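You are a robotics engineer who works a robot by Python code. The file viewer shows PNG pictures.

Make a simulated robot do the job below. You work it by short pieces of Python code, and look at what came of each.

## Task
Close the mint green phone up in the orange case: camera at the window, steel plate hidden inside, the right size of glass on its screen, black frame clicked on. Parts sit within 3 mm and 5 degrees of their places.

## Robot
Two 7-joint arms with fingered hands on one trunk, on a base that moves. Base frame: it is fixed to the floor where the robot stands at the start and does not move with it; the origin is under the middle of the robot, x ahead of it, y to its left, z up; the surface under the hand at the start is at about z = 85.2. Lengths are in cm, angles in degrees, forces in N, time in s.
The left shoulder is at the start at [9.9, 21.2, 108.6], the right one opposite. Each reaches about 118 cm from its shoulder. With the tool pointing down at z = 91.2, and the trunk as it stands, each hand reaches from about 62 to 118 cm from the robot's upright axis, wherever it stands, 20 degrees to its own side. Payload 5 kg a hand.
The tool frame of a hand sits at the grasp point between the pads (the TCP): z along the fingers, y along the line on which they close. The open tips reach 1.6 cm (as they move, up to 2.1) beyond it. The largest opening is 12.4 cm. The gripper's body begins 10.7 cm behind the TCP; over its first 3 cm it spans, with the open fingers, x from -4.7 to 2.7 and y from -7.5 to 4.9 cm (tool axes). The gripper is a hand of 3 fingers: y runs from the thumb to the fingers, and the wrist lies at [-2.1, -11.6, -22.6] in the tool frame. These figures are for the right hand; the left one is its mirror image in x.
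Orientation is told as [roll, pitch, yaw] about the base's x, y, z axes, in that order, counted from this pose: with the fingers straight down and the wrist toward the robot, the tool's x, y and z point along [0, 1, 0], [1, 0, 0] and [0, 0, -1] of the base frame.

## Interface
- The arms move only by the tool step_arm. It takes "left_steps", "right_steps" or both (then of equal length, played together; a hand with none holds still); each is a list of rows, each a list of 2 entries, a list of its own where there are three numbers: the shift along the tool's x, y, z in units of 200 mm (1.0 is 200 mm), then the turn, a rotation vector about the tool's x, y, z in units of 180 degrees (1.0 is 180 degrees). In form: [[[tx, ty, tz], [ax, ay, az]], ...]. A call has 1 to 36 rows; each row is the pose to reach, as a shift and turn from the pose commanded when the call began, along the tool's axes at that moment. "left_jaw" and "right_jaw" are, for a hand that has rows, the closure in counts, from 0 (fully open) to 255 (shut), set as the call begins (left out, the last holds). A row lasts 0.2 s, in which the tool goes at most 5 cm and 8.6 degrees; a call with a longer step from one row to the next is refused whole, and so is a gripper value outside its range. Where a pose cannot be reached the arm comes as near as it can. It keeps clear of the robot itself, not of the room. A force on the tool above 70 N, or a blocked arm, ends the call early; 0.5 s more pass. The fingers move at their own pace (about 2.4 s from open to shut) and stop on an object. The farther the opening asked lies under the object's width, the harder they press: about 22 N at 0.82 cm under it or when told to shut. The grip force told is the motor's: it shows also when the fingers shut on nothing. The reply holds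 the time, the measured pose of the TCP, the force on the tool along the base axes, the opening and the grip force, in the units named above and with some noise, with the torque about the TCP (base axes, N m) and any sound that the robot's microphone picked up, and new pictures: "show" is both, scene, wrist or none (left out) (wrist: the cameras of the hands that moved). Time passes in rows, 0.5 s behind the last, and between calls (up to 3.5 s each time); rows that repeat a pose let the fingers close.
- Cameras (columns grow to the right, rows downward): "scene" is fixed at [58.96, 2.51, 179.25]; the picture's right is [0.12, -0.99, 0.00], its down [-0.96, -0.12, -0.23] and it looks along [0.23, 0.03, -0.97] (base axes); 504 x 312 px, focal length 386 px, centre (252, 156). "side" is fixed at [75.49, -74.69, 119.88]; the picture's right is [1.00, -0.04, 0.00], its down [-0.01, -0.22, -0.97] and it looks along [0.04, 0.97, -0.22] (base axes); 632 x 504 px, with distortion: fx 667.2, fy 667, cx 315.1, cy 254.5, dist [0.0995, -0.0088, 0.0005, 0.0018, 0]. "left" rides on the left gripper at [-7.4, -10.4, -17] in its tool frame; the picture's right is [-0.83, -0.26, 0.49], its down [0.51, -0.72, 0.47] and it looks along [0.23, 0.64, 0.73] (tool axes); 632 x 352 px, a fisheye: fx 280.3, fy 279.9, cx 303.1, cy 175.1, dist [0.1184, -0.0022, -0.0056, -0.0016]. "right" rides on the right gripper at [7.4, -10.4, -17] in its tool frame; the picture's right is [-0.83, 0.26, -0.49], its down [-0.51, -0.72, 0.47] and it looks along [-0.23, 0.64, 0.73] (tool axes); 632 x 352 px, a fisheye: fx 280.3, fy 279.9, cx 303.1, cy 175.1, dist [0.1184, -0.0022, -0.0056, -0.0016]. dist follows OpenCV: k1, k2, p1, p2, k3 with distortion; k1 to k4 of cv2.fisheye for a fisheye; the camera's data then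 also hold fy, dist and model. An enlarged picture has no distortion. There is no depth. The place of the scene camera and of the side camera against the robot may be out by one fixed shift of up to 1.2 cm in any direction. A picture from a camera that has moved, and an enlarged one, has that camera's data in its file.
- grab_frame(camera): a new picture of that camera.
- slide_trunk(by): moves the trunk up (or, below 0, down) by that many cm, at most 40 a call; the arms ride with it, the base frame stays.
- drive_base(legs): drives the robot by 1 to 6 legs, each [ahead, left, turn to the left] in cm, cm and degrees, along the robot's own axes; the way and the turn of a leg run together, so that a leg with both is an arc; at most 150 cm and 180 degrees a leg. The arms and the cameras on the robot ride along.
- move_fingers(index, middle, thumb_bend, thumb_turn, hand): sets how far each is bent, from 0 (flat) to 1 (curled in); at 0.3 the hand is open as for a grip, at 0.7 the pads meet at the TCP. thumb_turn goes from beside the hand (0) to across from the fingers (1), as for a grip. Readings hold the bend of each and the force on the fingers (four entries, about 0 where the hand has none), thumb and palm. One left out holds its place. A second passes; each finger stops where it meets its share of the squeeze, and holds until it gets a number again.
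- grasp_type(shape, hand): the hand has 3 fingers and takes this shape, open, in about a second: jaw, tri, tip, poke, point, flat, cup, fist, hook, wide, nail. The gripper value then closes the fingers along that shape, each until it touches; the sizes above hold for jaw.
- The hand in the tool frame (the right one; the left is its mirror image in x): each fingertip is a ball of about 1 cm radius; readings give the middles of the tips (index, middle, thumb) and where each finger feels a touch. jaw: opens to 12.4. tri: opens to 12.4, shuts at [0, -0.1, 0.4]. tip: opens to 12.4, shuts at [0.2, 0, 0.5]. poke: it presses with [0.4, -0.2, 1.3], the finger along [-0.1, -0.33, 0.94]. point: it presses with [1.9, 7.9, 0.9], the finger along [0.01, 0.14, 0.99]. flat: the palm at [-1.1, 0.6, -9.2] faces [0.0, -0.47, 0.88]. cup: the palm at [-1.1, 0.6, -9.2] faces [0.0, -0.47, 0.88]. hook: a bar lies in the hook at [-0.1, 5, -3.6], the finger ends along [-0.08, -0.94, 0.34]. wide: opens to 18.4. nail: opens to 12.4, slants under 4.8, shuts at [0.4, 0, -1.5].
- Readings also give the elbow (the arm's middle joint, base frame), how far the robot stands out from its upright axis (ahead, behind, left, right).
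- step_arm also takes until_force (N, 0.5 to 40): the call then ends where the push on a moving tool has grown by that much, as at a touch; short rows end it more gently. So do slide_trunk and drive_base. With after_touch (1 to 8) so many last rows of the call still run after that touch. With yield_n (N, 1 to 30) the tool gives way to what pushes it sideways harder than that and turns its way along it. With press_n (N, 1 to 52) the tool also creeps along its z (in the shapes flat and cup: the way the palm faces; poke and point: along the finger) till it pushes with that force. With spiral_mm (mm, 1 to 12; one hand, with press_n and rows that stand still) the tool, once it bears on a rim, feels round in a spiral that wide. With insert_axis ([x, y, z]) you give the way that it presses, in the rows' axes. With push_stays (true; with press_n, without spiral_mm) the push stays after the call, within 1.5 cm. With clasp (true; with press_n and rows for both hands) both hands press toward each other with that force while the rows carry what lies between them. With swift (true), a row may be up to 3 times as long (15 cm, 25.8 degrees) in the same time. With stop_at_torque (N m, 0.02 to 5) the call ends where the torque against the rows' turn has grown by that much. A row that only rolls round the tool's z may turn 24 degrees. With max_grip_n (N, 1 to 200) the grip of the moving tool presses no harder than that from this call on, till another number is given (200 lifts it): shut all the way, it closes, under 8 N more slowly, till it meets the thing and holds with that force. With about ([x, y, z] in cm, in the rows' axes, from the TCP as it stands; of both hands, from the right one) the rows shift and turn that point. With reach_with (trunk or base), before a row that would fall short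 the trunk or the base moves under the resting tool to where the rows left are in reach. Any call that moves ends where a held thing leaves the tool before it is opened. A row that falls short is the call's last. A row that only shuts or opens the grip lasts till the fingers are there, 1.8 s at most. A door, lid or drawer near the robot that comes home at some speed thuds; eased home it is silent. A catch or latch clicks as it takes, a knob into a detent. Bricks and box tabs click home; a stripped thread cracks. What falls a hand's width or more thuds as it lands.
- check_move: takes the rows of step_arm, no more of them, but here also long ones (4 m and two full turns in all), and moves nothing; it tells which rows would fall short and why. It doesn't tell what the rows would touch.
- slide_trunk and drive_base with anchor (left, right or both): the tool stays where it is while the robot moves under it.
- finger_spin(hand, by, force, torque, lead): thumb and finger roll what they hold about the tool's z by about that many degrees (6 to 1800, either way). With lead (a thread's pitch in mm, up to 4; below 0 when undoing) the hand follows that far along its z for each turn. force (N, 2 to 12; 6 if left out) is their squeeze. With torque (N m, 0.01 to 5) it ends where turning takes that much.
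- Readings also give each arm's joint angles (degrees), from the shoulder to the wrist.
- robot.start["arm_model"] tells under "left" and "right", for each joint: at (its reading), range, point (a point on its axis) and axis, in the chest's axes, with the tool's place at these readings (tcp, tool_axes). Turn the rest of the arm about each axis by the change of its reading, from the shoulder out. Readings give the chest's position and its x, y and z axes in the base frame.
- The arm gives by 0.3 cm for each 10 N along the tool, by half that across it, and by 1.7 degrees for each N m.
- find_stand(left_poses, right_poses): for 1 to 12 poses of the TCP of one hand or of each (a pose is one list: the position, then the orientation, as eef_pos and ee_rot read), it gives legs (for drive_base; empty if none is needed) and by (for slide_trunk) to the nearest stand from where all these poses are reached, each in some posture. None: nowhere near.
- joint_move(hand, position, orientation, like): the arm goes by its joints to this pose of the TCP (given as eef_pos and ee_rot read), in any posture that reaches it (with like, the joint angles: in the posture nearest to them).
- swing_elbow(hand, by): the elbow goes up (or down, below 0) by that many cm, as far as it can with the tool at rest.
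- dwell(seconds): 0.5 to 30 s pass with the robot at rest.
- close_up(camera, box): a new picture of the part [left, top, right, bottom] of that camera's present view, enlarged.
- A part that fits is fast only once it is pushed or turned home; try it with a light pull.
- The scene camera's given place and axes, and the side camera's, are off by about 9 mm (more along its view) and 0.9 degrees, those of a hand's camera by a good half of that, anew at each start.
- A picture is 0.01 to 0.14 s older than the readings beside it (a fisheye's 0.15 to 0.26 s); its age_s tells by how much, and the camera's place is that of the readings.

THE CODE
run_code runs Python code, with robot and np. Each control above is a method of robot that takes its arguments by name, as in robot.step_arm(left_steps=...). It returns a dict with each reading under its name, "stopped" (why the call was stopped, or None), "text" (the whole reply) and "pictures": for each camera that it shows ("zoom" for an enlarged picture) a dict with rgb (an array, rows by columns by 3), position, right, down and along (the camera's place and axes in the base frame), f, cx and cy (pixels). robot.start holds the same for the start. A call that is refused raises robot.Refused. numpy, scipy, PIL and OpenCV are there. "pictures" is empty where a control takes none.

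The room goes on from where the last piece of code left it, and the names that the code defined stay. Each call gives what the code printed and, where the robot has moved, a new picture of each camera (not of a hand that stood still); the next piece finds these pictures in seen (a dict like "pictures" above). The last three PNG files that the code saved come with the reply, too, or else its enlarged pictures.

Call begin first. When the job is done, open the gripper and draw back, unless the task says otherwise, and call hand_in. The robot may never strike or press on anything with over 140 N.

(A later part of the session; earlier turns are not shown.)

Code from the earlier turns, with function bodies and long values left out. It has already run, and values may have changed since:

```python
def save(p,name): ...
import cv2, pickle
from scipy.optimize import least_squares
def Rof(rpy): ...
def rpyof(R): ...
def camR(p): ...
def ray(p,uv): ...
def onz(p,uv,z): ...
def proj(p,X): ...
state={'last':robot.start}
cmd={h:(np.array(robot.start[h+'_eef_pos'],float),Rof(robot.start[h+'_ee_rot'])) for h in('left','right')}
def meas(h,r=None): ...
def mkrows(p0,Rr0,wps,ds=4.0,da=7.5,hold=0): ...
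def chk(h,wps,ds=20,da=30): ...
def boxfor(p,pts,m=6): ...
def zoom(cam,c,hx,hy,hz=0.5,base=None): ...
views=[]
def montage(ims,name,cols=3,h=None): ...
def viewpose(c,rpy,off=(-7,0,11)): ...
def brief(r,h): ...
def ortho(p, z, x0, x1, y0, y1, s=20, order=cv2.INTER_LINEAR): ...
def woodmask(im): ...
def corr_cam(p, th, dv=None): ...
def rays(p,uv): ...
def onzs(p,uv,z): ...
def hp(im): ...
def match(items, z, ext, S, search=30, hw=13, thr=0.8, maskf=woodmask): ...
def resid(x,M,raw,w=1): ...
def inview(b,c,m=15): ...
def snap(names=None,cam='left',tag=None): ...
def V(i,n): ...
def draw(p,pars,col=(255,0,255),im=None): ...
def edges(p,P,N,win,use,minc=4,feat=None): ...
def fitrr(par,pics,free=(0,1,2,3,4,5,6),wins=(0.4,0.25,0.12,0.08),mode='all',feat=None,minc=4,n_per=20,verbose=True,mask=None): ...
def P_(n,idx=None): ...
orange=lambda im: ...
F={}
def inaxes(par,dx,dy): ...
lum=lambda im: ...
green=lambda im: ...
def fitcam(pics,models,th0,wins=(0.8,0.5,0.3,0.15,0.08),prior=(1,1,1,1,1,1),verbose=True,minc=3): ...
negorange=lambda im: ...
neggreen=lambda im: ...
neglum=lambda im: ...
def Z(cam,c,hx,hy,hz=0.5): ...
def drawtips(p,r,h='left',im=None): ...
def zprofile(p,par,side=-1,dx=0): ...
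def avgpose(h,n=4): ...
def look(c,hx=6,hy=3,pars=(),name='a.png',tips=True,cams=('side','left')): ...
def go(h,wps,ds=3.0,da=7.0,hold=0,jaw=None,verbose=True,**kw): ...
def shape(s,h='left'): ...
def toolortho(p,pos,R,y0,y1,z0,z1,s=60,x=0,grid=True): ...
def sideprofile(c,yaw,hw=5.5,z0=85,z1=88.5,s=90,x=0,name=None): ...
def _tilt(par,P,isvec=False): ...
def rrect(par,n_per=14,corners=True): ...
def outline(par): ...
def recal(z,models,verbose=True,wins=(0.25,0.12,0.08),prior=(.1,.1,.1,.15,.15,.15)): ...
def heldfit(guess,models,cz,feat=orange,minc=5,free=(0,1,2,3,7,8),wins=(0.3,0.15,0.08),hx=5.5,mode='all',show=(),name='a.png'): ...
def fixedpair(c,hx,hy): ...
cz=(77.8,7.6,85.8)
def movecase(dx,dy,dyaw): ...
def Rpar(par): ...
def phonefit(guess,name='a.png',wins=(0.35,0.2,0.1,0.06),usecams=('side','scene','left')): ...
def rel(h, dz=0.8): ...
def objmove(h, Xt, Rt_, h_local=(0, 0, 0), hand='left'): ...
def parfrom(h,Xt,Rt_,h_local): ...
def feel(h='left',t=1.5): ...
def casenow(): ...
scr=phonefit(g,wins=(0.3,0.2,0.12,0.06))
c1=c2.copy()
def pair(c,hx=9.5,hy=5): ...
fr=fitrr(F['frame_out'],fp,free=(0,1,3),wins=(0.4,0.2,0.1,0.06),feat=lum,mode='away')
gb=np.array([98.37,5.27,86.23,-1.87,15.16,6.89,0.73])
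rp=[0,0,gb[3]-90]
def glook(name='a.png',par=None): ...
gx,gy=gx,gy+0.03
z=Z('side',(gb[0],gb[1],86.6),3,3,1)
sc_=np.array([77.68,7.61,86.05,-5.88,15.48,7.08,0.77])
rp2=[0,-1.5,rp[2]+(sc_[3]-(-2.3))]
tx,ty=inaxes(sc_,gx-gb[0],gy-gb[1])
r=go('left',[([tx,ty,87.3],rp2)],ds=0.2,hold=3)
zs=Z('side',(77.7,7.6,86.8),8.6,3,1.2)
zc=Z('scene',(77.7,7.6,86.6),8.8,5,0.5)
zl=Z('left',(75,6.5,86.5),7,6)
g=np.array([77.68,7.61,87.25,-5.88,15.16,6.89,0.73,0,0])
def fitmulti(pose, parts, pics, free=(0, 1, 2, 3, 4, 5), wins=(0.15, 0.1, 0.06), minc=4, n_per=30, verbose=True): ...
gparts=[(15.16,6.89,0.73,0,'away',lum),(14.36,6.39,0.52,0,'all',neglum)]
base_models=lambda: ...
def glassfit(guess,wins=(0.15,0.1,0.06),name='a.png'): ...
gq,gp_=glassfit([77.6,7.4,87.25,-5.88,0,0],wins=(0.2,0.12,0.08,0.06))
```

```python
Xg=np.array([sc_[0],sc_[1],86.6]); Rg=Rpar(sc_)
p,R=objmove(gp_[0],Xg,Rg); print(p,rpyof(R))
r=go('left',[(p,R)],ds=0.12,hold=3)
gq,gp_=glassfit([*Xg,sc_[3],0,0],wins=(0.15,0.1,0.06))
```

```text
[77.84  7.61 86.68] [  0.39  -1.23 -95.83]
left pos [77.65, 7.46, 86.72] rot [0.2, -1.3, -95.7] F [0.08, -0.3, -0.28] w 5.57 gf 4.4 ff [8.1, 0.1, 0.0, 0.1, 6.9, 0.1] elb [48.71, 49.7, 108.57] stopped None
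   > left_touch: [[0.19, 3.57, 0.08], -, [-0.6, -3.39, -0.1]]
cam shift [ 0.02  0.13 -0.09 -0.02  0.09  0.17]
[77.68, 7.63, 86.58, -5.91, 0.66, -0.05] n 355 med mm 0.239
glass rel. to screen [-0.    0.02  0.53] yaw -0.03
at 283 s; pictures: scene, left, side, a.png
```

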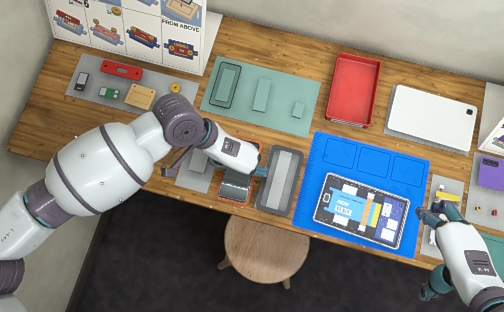

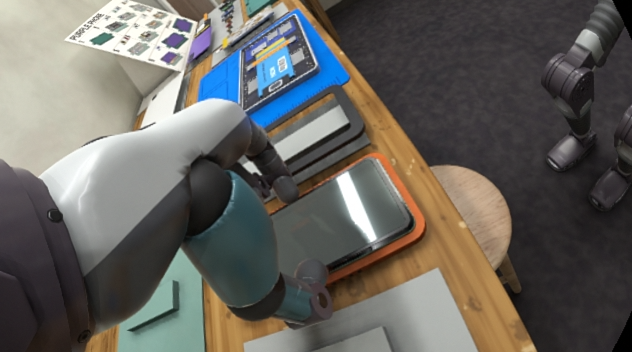

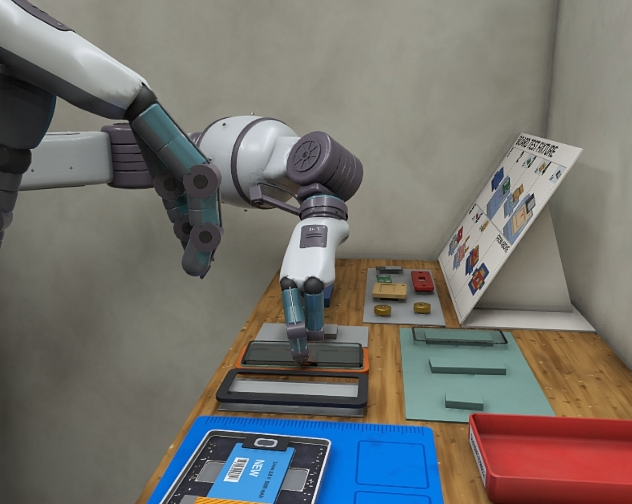

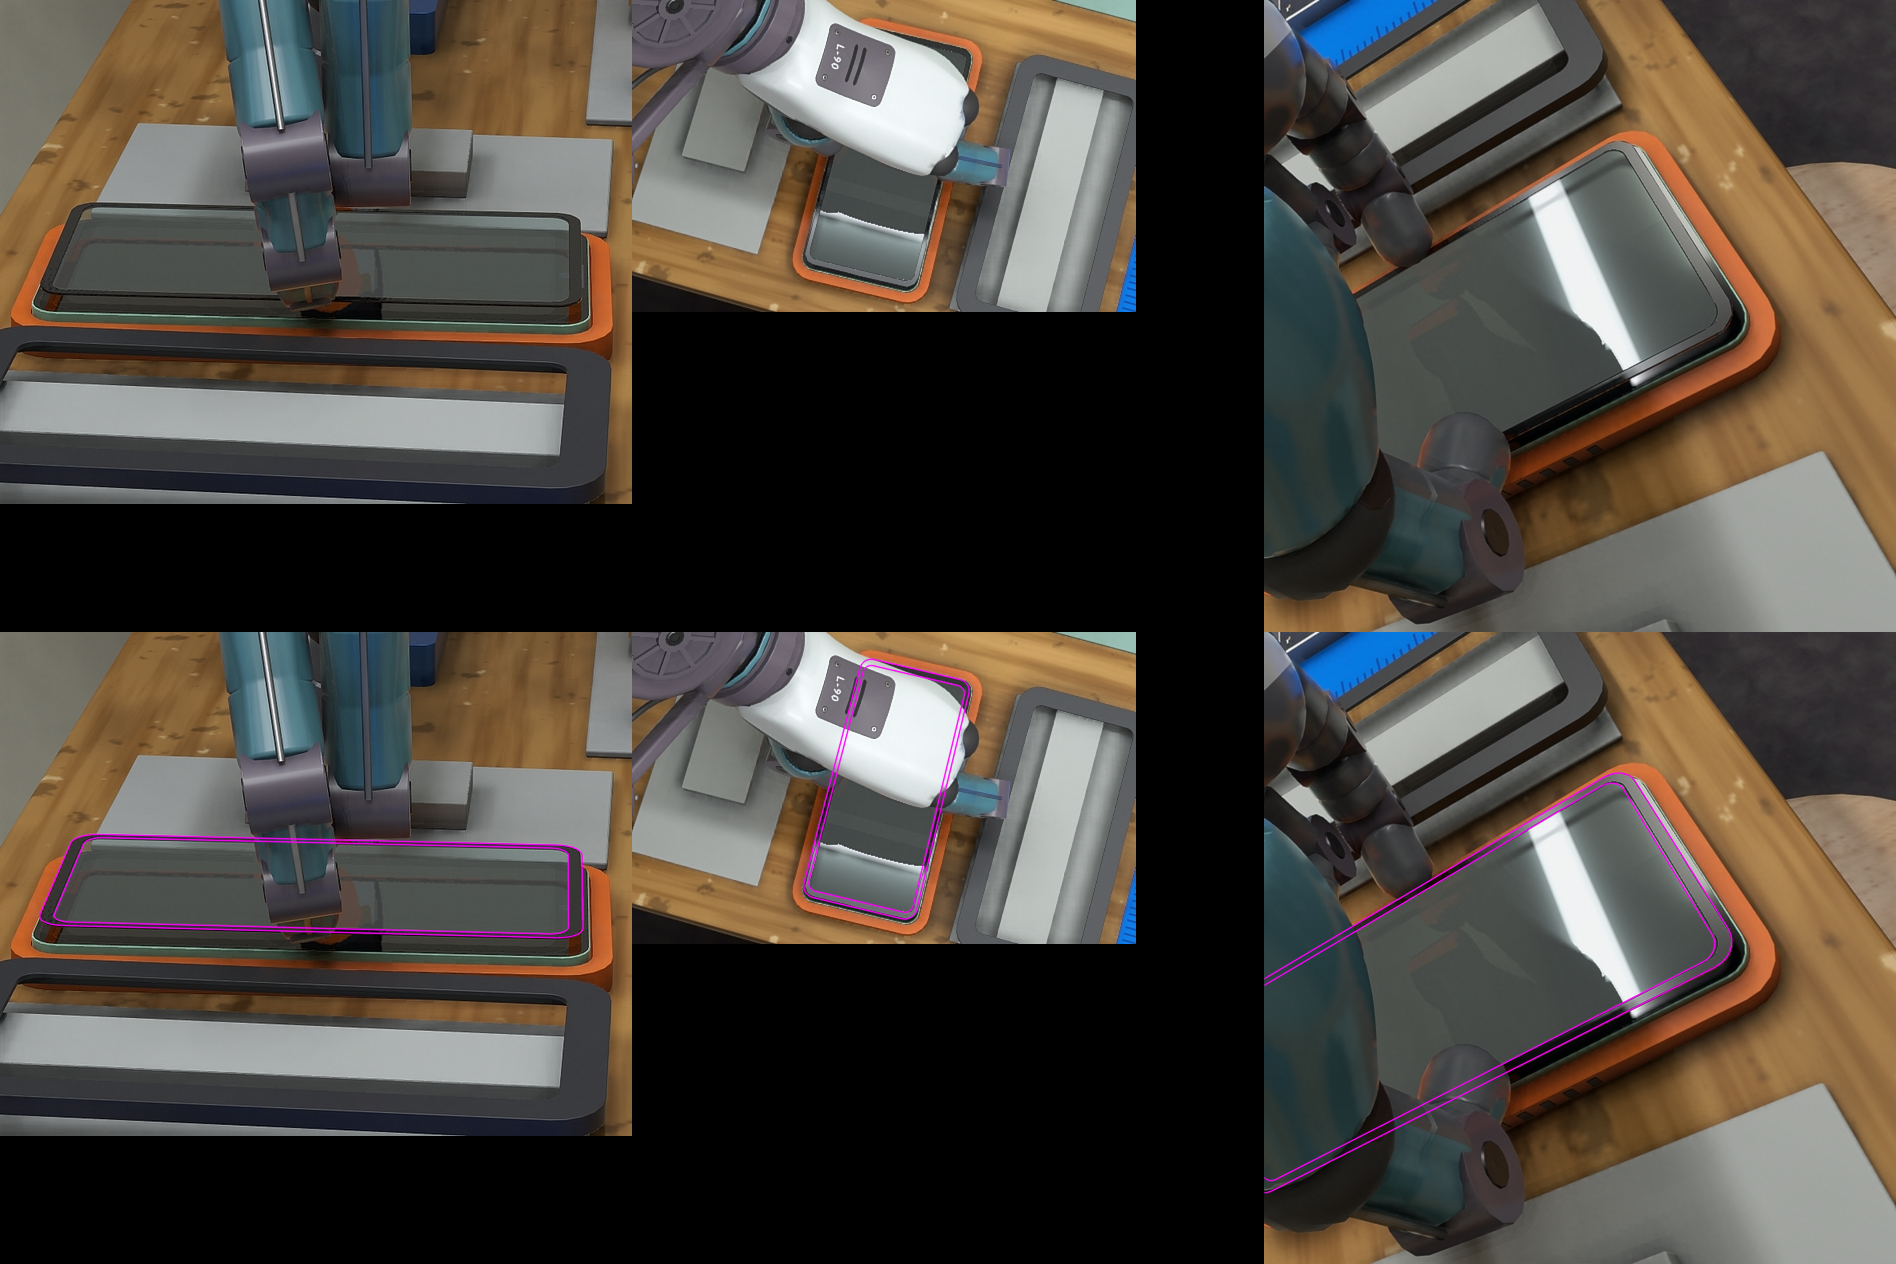

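```python
p,R=cmd['left']
r=go('left',[(p+[0,-0.03,-0.08],R)],hold=2)
r=go('left',[cmd['left']],hold=5,jaw=131); print(r['left_fingertips'])
gq,gp_=glassfit([*sc_[:2],86.12,sc_[3],0,0],wins=(0.2,0.1,0.06))
```

```text
left pos [77.72, 7.58, 86.6] rot [0.2, -1.4, -95.7] F [-0.25, 0.09, -0.21] w 5.57 gf 4.7 ff [8.0, 0.1, 0.0, 0.0, 6.9, 0.0] elb [48.52, 49.73, 108.09] stopped None
   > left_touch: [[0.13, 3.44, 0.11], -, [-0.59, -3.42, -0.1]]
left pos [77.74, 7.48, 86.68] rot [0.3, -1.3, -95.9] F [-0.17, -0.61, 1.88] w 6.04 gf 0.0 ff [0.1, 0.0, 0.1, 0.0, 1.5, 0.0] elb [48.65, 49.67, 108.21] stopped None
   > left_touch: [-, -, [0.43, -3.94, 0.66]]
[[-0.11, 3.93, -0.41], [1.3, -0.35, -5.68], [0.05, -4.13, -0.61]]
cam shift [-0.03  0.05 -0.1  -0.03 -0.04  0.06]
[77.74, 7.63, 86.1, -6.5, -0.02, -0.07] n 314 med mm 0.201
glass rel. to screen [0.06 0.03 0.05] yaw -0.62
at 286 s; pictures: scene, left, side, a.png
```

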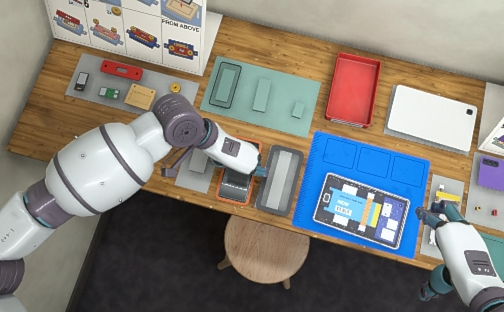

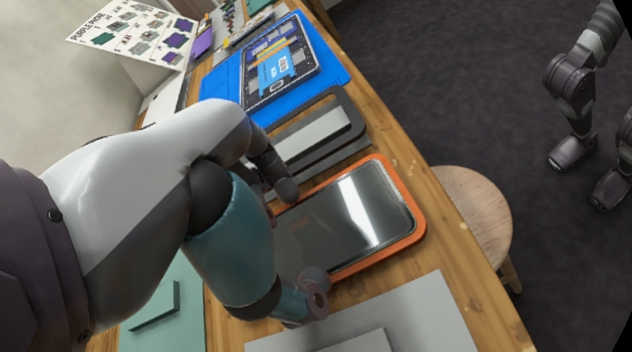

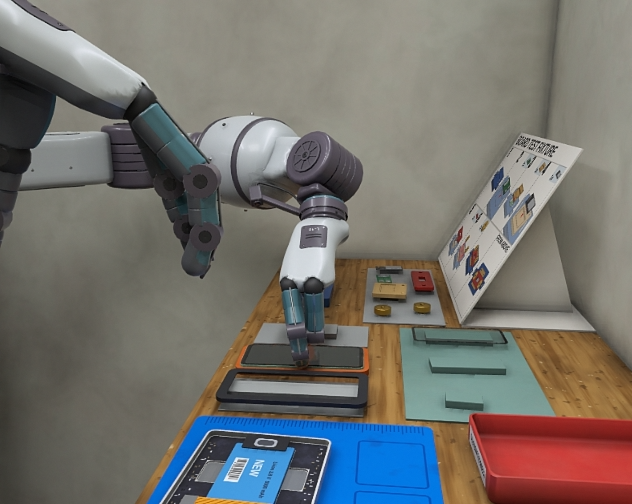

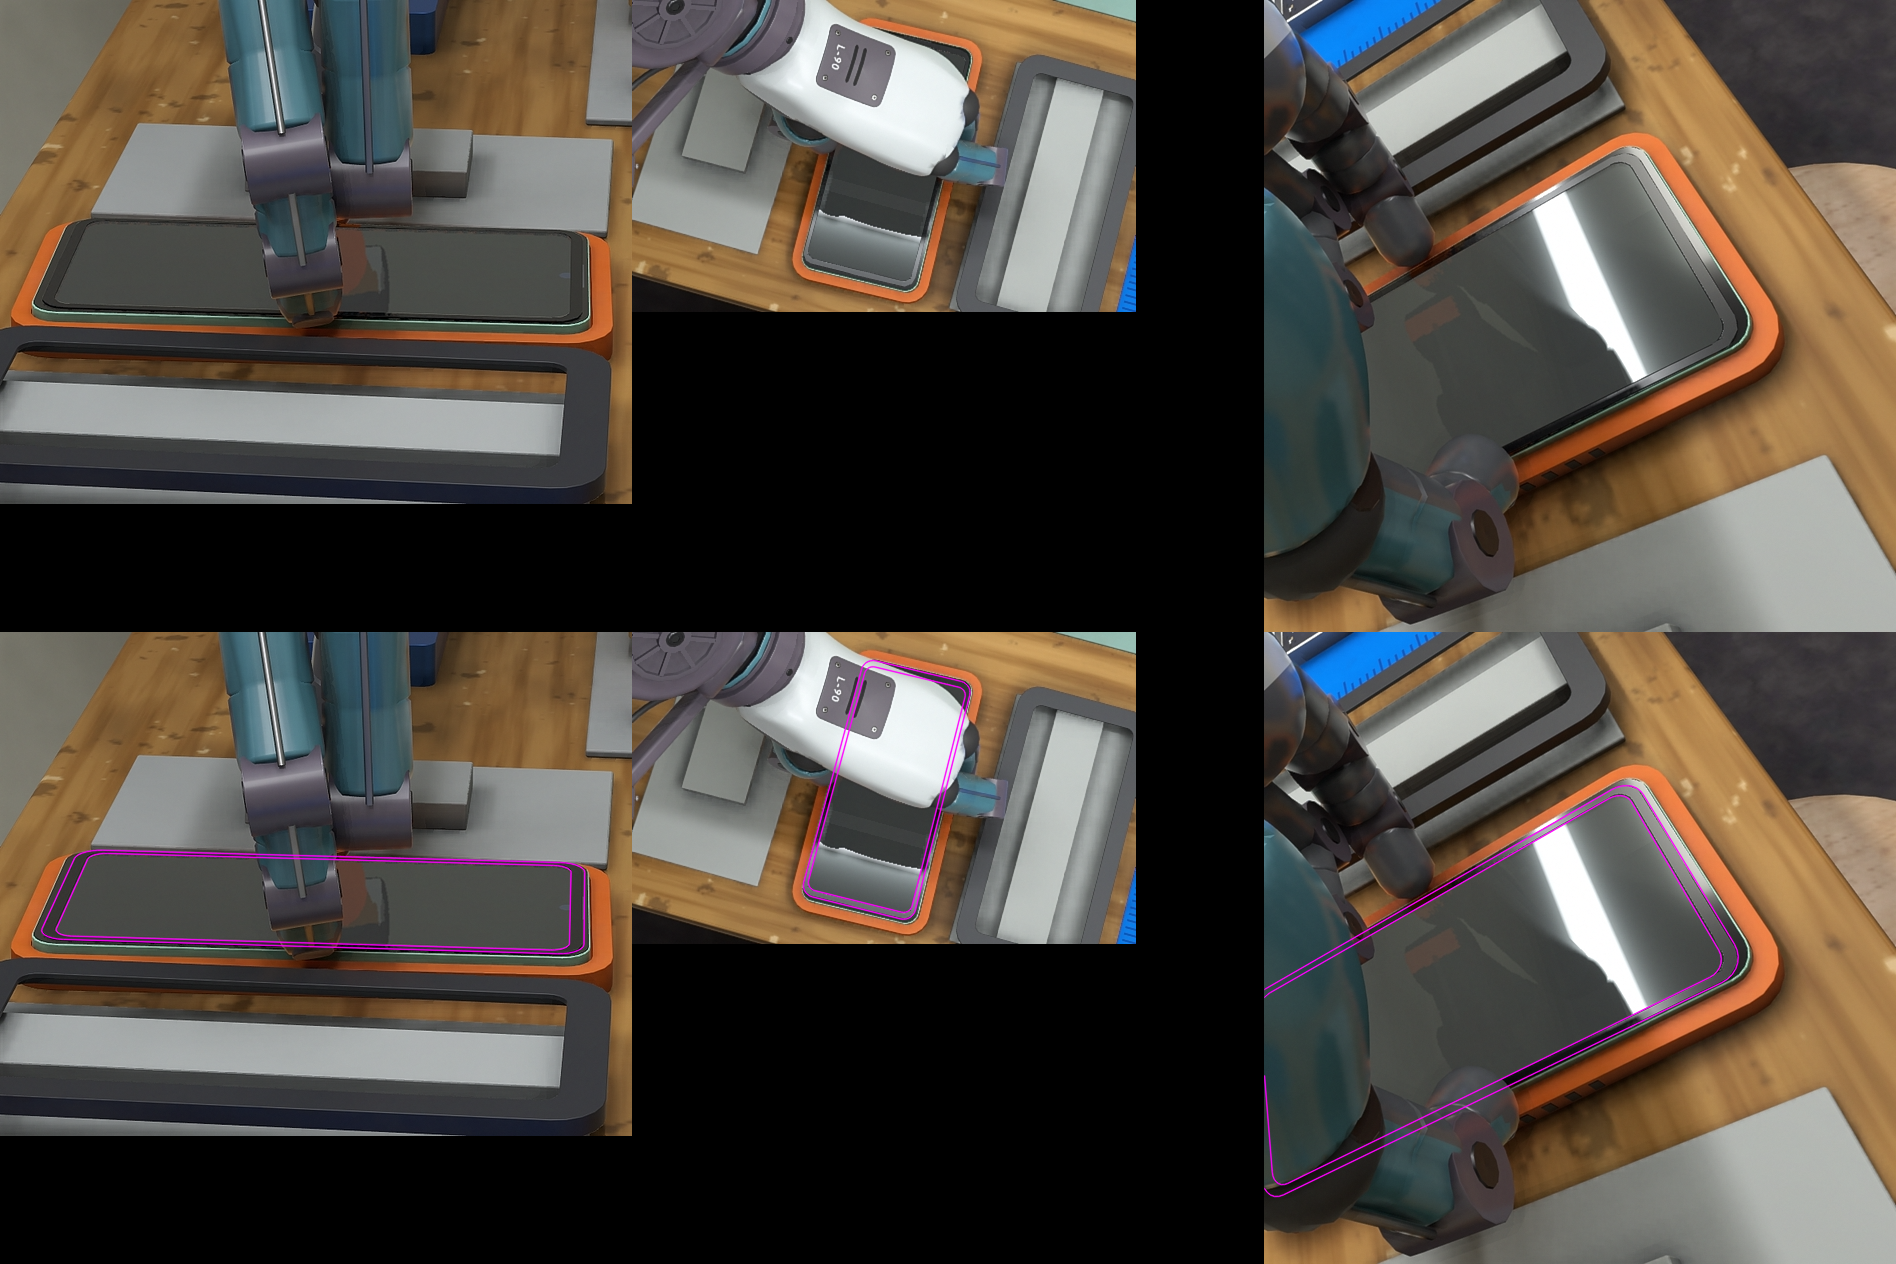

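```python
p,R=cmd['left']
r=go('left',[(p+[0,0,1.0],R)],ds=0.2)
r=go('left',[(p+[0,0,6.0],R)],ds=1.5)
r=go('left',[([80,0,104],[0,0,-2])],ds=3,da=5)
r=go('left',[([80,-8,117],[0,0,-2])],ds=3,hold=1)
r=shape('wide'); print(r['left_grip_width'],r['left_fingertips'],r['left_bend'])
ims=[]
for j in (0,12,24):
    r=go('left',[cmd['left']],hold=5,jaw=j,verbose=False); print(j,r['left_grip_width'],r['left_fingertips'],r['left_eef_pos'])
    z=Z('side',(80,-8,120),12,0.1,3.5)
    im=toolortho(z,*cmd['left'],-12.5,12.5,-6,1,s=60); cv2.putText(im,'jaw %d'%j,(380,20),0,0.7,(255,0,0),2); ims.append(im)
montage(ims,'b.png',cols=1)
cp=pair(cz); gq,gp_=fitmulti(gq,gparts,cp,wins=(0.1,0.06)); c2=casenow()
sc=fitrr(scr,cp,free=(0,1,2,3,7,8),wins=(0.1,0.06),feat=green,minc=3,n_per=30)
montage([cp[0],cp[1],draw(cp[0],gp_),draw(cp[1],gp_)],'a.png',cols=2)
```

```text
left pos [77.67, 7.53, 87.66] rot [0.4, -1.3, -95.8] F [0.4, 0.1, -0.3] w 6.04 gf 0.1 ff [0.0, 0.1, 0.0, 0.0, 0.0, 0.1] elb [48.51, 49.69, 108.51] stopped None
left pos [77.76, 7.62, 92.51] rot [0.3, -1.3, -95.8] F [0.2, -1.0, 0.0] w 6.04 gf 0.0 ff [0.1, 0.0, 0.0, 0.1, 0.0, 0.0] elb [49.01, 49.34, 111.01] stopped None
left pos [79.79, -0.06, 104.03] rot [-0.1, 0.3, -1.9] F [0.4, 0.6, 0.0] w 6.04 gf 0.1 ff [0.0, 0.0, 0.0, 0.0, 0.0, 0.1] elb [49.36, 42.44, 125.33] stopped None
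left pos [79.98, -8.02, 117.0] rot [0.0, 0.1, -2.0] F [-0.1, -0.1, 0.1] w 6.04 gf 0.1 ff [0.0, 0.1, 0.0, 0.0, 0.0, 0.0] elb [51.25, 34.06, 128.32] stopped None
17.65 [[-0.78, 10.02, -1.81], [1.63, 9.26, -1.35], [0.02, -10.2, -1.6]] [0.16, 0.21, 0.0, 1.0]
0 18.39 [[-0.89, 10.13, -1.93], [1.59, 10.18, -1.82], [0.0, -10.33, -2.01]] [79.94, -8.07, 117.02]
12 17.65 [[-0.74, 9.73, -1.45], [1.61, 9.73, -1.36], [-0.03, -9.76, -1.64]] [79.94, -8.07, 117.02]
24 16.7 [[-0.83, 9.28, -1.06], [1.6, 9.23, -1.06], [0.02, -9.5, -1.02]] [79.94, -8.07, 117.02]
[77.74, 7.61, 86.07, -6.26, 0.84, -0.08] n 162 med mm 0.28
[77.7, 7.58, 85.8, -5.77, 16.78, 8.39, 1.35] n 39 med res mm 0.024
[77.65, 7.69, 86.07, -5.74, 15.48, 7.08, 0.77, 0.7, 0.03] n 56 med res mm 0.03
at 301 s; pictures: scene, left, side, b.png, a.png
```

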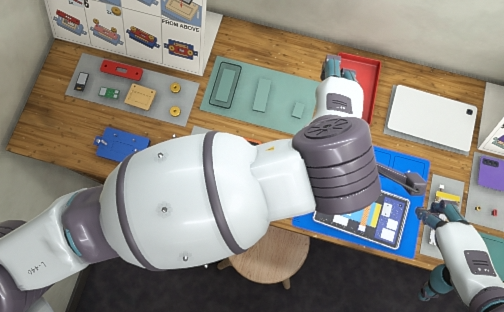

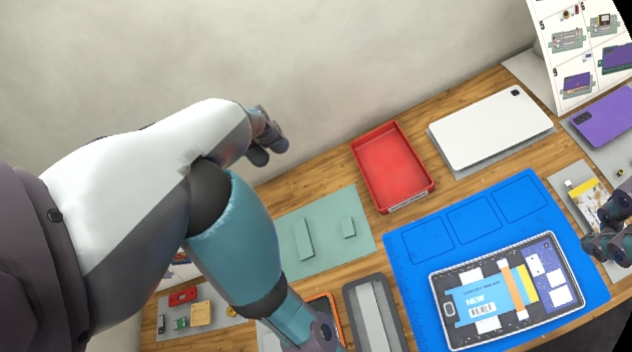

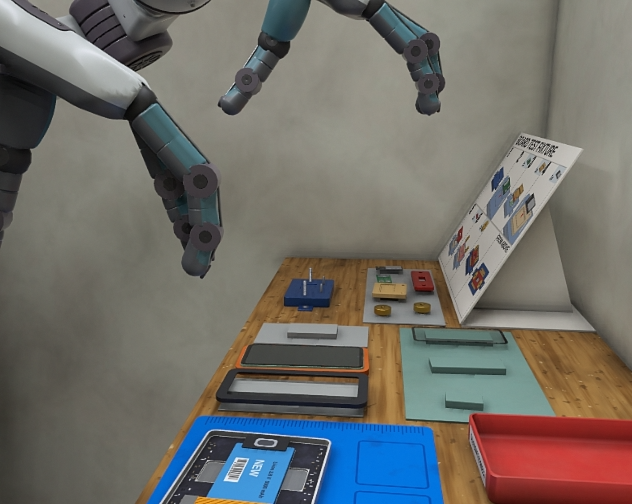

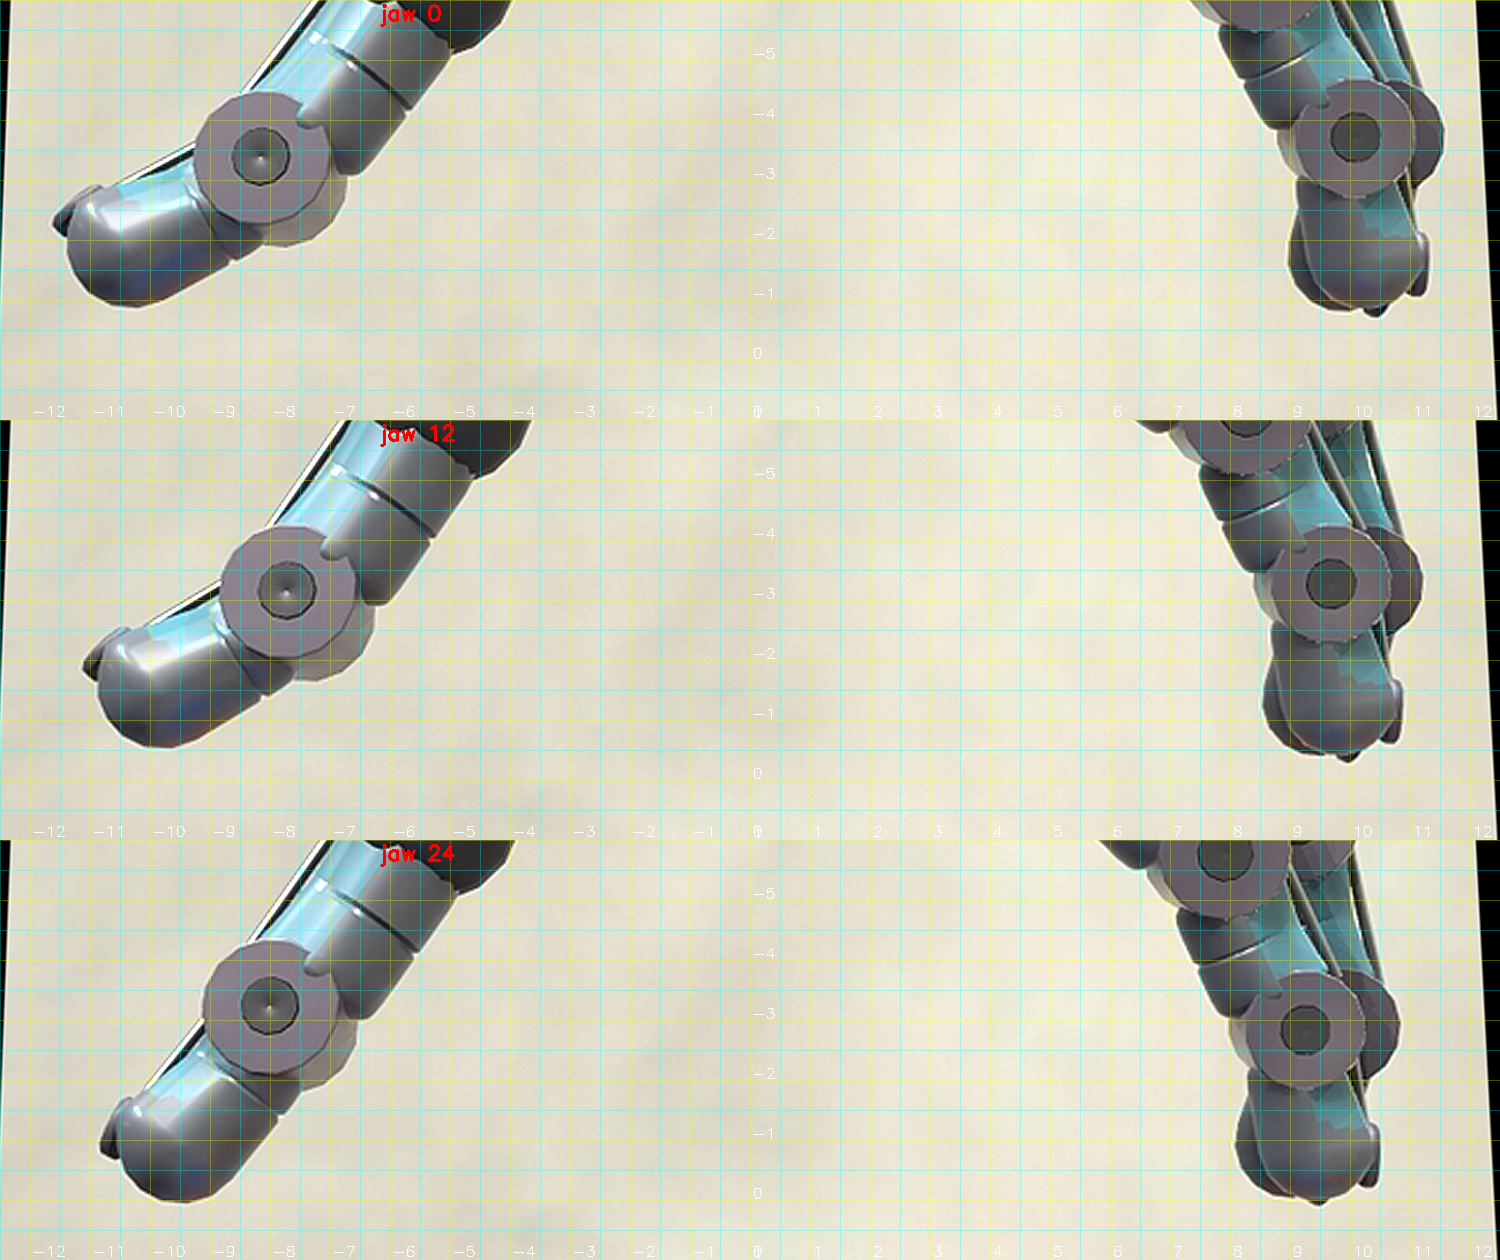

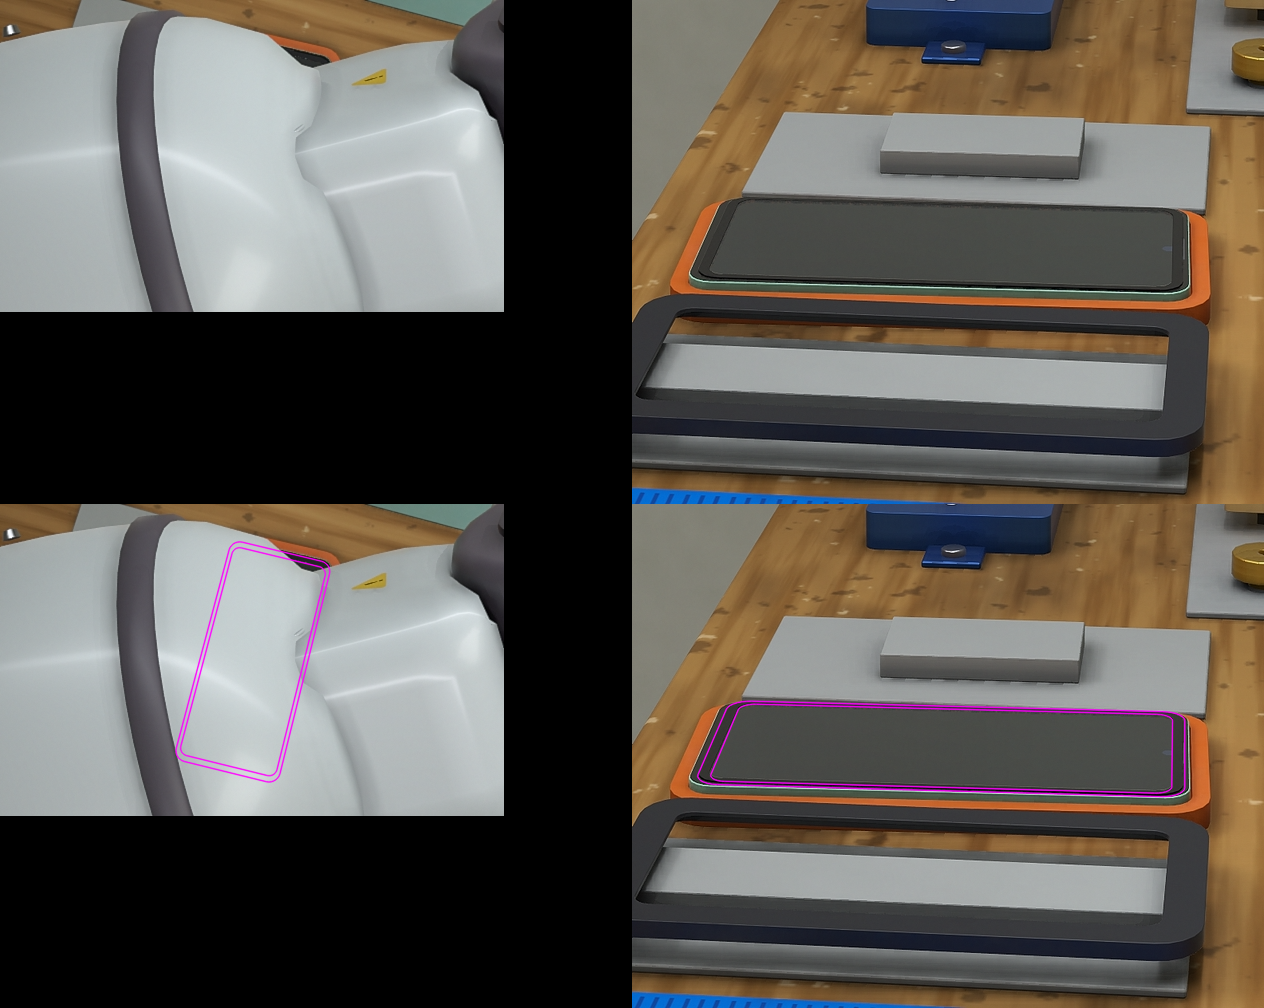

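```python
r=shape('jaw')
r=go('left',[([80,10,104],[0,0,-50]),([80,18,100],[0,0,-97])],ds=3,da=6,hold=3,jaw=70)
print(r['left_fingertips'])
def ogrid(p,z,x0,x1,y0,y1,s=45):
    im,m=ortho(p,z,x0,x1,y0,y1,s=s); o=im.copy()
    for x in range(int(np.ceil(x0)),int(x1)+1): cv2.line(o,(0,int((x1-x)*s)),(o.shape[1],int((x1-x)*s)),(255,255,0),1); cv2.putText(im,str(x),(2,int((x1-x)*s)-2),0,0.4,(255,0,0),1)
    for y in range(int(np.ceil(y0)),int(y1)+1): cv2.line(o,(int((y1-y)*s),0),(int((y1-y)*s),o.shape[0]),(255,255,0),1); cv2.putText(im,str(y),(int((y1-y)*s)+2,12),0,0.4,(255,0,0),1)
    return (0.7*im+0.3*o).astype(np.uint8)
zf=Z('scene',(76.4,-3,86),9.5,7)
montage([ogrid(zf,86.16,70,83,-11,5),ogrid(V(11,'frame'),86.16,70,83,-11,5)],'a.png',cols=2)
# height of the blue mat from its printed marks
bluemask=lambda im:(im[...,2].astype(int)-im[...,0]>90)
its=[(i,V(i,'frame')) for i in (0,1,3,6,7,8,11) if 'frame' in views[i]]
def score(z):
    O=[ortho(p,z,70,82,-11,-8.6,s=40) for g,p in its]; s=[]
    for a in range(len(O)):
        for b in range(a):
            m=O[a][1]&O[b][1]
            if m.sum()>5000: s.append(np.corrcoef(hp(O[a][0])[m],hp(O[b][0])[m])[0,1])
    return np.median(s)
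print([(round(z,2),round(score(z),2)) for z in np.arange(85.0,85.55,0.05)])
cp=pair(cz); gq,gp_=fitmulti(gq,gparts,cp,wins=(0.1,0.06)); c2=casenow()
fp=pair((76.4,-2.6,86.6)); fr=fitrr(fr,fp,free=(0,1,3),wins=(0.2,0.1,0.06),feat=lum,mode='away')
montage([cp[0],draw(cp[0],gp_)],'b.png',cols=2)
```

```text
left pos [79.9, 18.01, 99.89] rot [0.0, -0.1, -97.0] F [-0.18, 0.17, 0.02] w 8.9 gf 0.0 ff [0.0, 0.0, 0.1, 0.0, 0.0, 0.0] elb [47.68, 51.53, 108.89] stopped None
[[-0.88, 5.43, 0.52], [1.45, 5.53, 0.48], [-0.14, -5.51, 0.45]]
[(np.float64(85.0), np.float64(0.76)), (np.float64(85.05), np.float64(0.86)), (np.float64(85.1), np.float64(0.94)), (np.float64(85.15), np.float64(0.97)), (np.float64(85.2), np.float64(0.97)), (np.float64(85.25), np.float64(0.89)), (np.float64(85.3), np.float64(0.78)), (np.float64(85.35), np.float64(0.66)), (np.float64(85.4), np.float64(0.56)), (np.float64(85.45), np.float64(0.46)), (np.float64(85.5), np.float64(0.33))]
[77.75, 7.68, 86.03, -6.11, 0.95, 0.04] n 271 med mm 0.274
[77.7, 7.6, 85.8, -5.83, 16.78, 8.39, 1.35] n 68 med res mm 0.019
[76.4, -2.74, 86.66, -7.91, 16.78, 8.37, 1.33] n 88 med res mm 0.079
at 305 s; pictures: scene, left, side, a.png, b.png
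```

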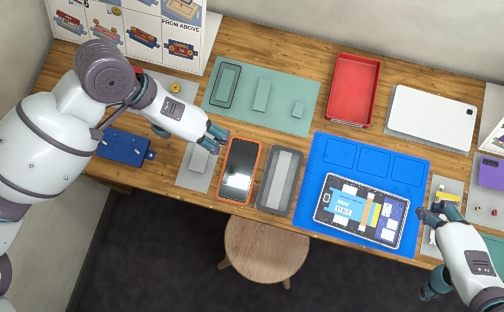

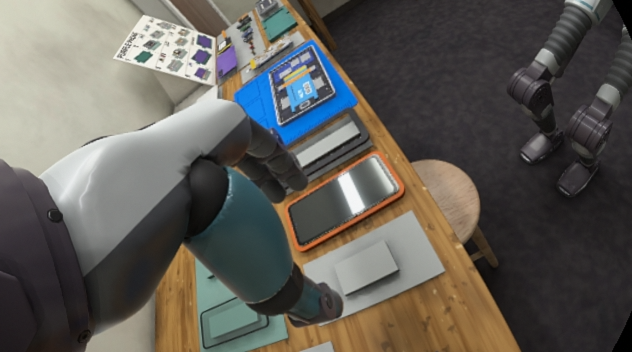

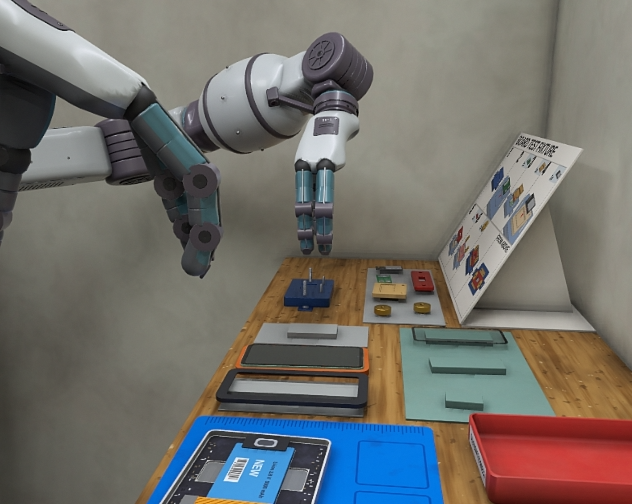

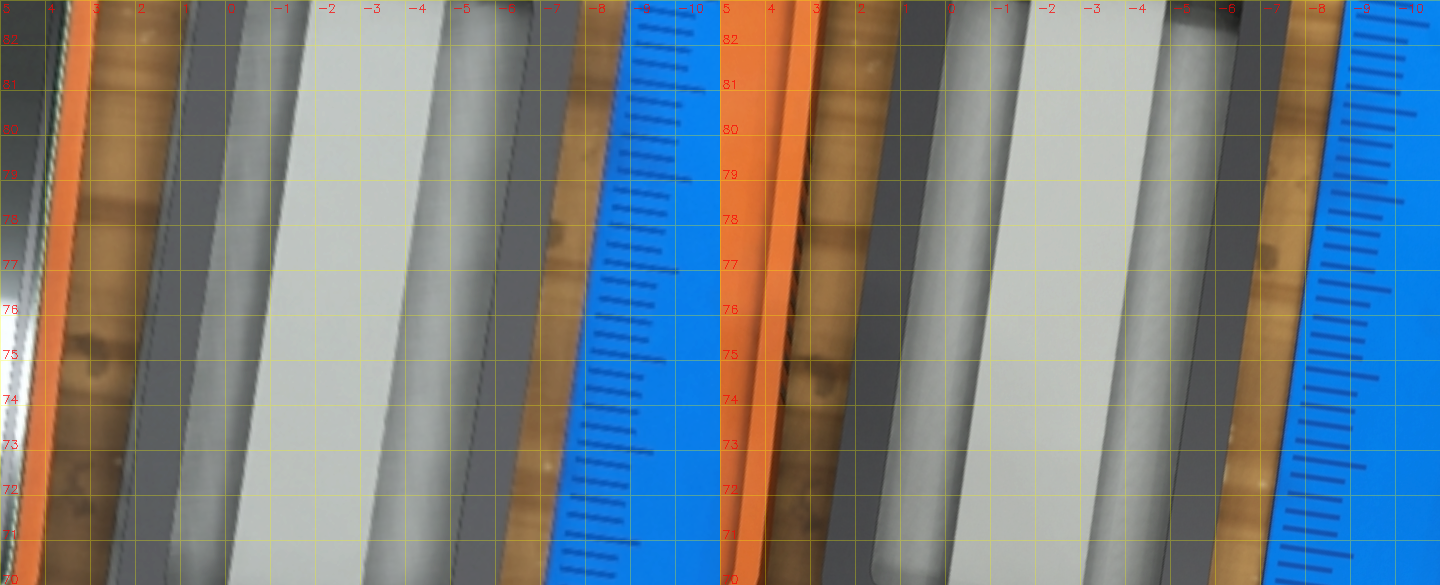

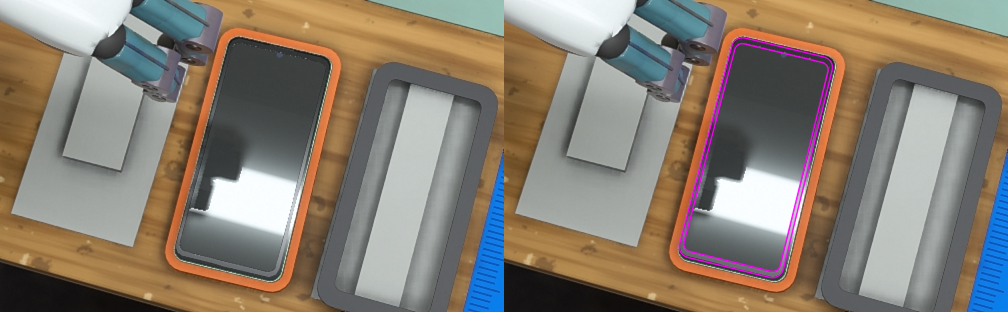

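```python
r=go('left',[([86,5,95],[0,0,-97])],ds=2,hold=3)
zl=recal(Z('left',(77.7,7.6,86),8.8,4.6),base_models())
o1,_=ortho(zl,86.08,68.5,87,2.5,12.7,s=55,order=cv2.INTER_CUBIC)
gq1,gp1=fitmulti([77.74,7.64,86.1,-6.4,0,0],gparts,[zl,Z('side',cz,9,4)],free=(0,1,3),wins=(0.12,0.08,0.05))
print(Rpar(sc_).T@(gq1[:3]-sc_[:3]),gq1[3]-sc_[3])
save(np.rot90(np.clip(o1.astype(float)**0.8*3.2,0,255).astype(np.uint8),-1),'a.png')
save(draw(zl,gp1),'b.png')
```

```text
left pos [85.86, 5.02, 94.93] rot [0.0, -0.1, -96.9] F [0.3, -0.3, -0.08] w 8.9 gf 0.0 ff [0.0, 0.0, 0.0, 0.1, 0.0, 0.0] elb [54.17, 40.98, 107.66] stopped None
cam shift [ 0.06 -0.07 -0.14  0.06 -0.04 -0.08]
[77.74, 7.63, 86.1, -6.42, 0.0, 0.0] n 288 med mm 0.266
[0.06 0.03 0.05] -0.5410865868606889
at 308 s; pictures: scene, left, side, a.png, b.png
```

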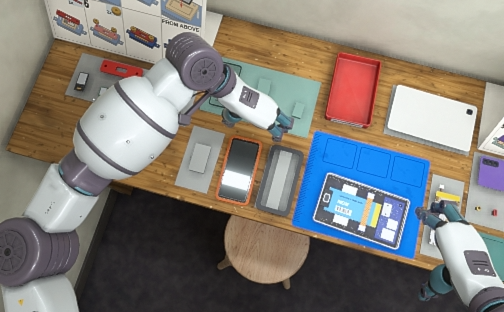

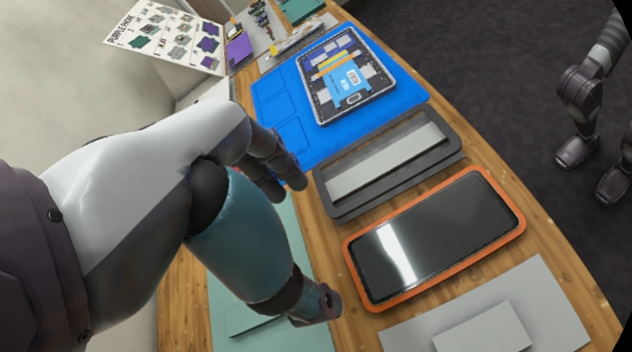

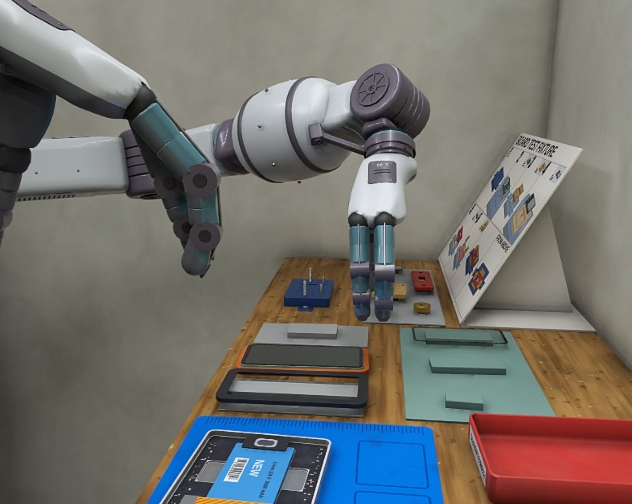

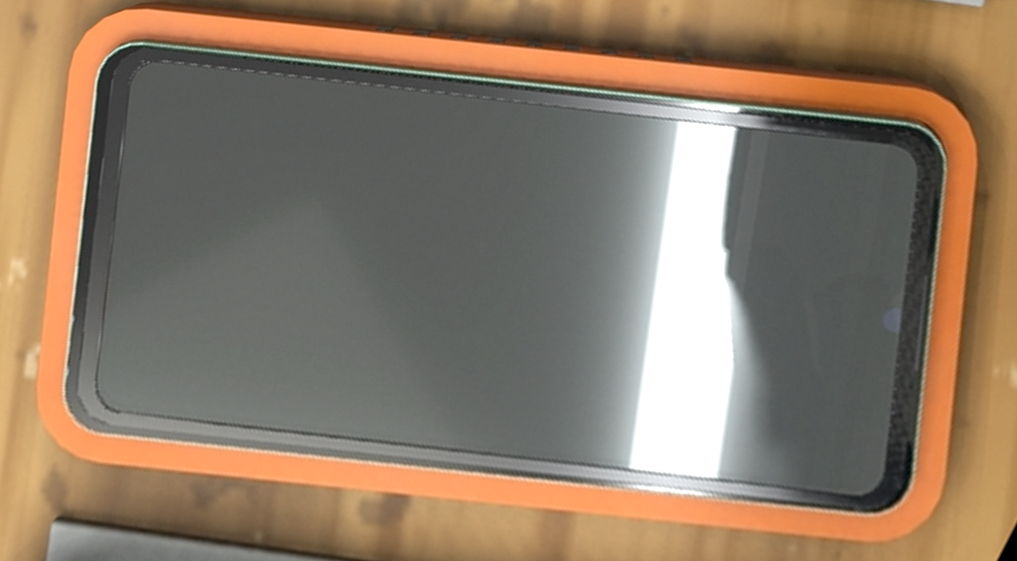

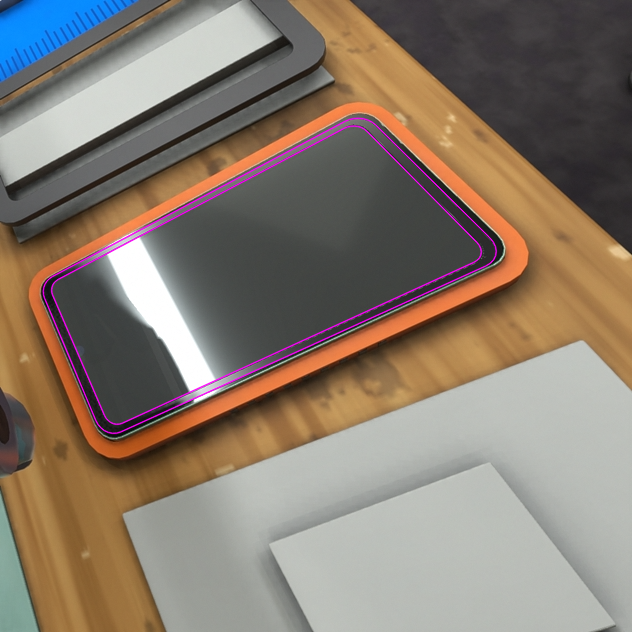

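```python
movecase(*(c2-c1)[[0,1,3]]); c1=c2.copy()
rp=[0,-0.8,fr[3]-90]
def ft(s,z): return np.array([*inaxes(fr,0,s),z])
r=go('left',[(ft(-0.1,92),rp)],ds=2,hold=1)
r=go('left',[(ft(-0.1,88.6),rp)],ds=0.8,hold=2)
r=go('left',[(ft(-0.1,87.4),rp)],ds=0.15,until_force=2.2)
zz=look((76.4,-2.7,86.6),hx=8.5,hy=6,pars=[fr],name='a.png',cams=('side','left','scene'))
```

```text
left pos [76.33, -2.72, 91.97] rot [0.0, -0.7, -97.9] F [0.0, 0.1, -0.4] w 8.9 gf 0.2 ff [0.0, 0.0, 0.1, 0.0, 0.1, 0.0] elb [53.07, 42.67, 105.39] stopped None
left pos [76.3, -2.6, 88.56] rot [-0.1, -0.8, -97.9] F [0.05, -0.32, -0.24] w 8.9 gf 0.1 ff [0.1, 0.1, 0.0, 0.0, 0.0, 0.1] elb [52.96, 43.1, 103.97] stopped None
left pos [76.37, -2.88, 87.37] rot [-0.1, -0.7, -97.9] F [0.7, -0.6, 0.2] w 8.9 gf 0.0 ff [0.0, 0.0, 0.1, 0.0, 0.0, 0.0] elb [52.61, 42.78, 103.25] stopped None
at 313 s; pictures: scene, left, side, a.png
```

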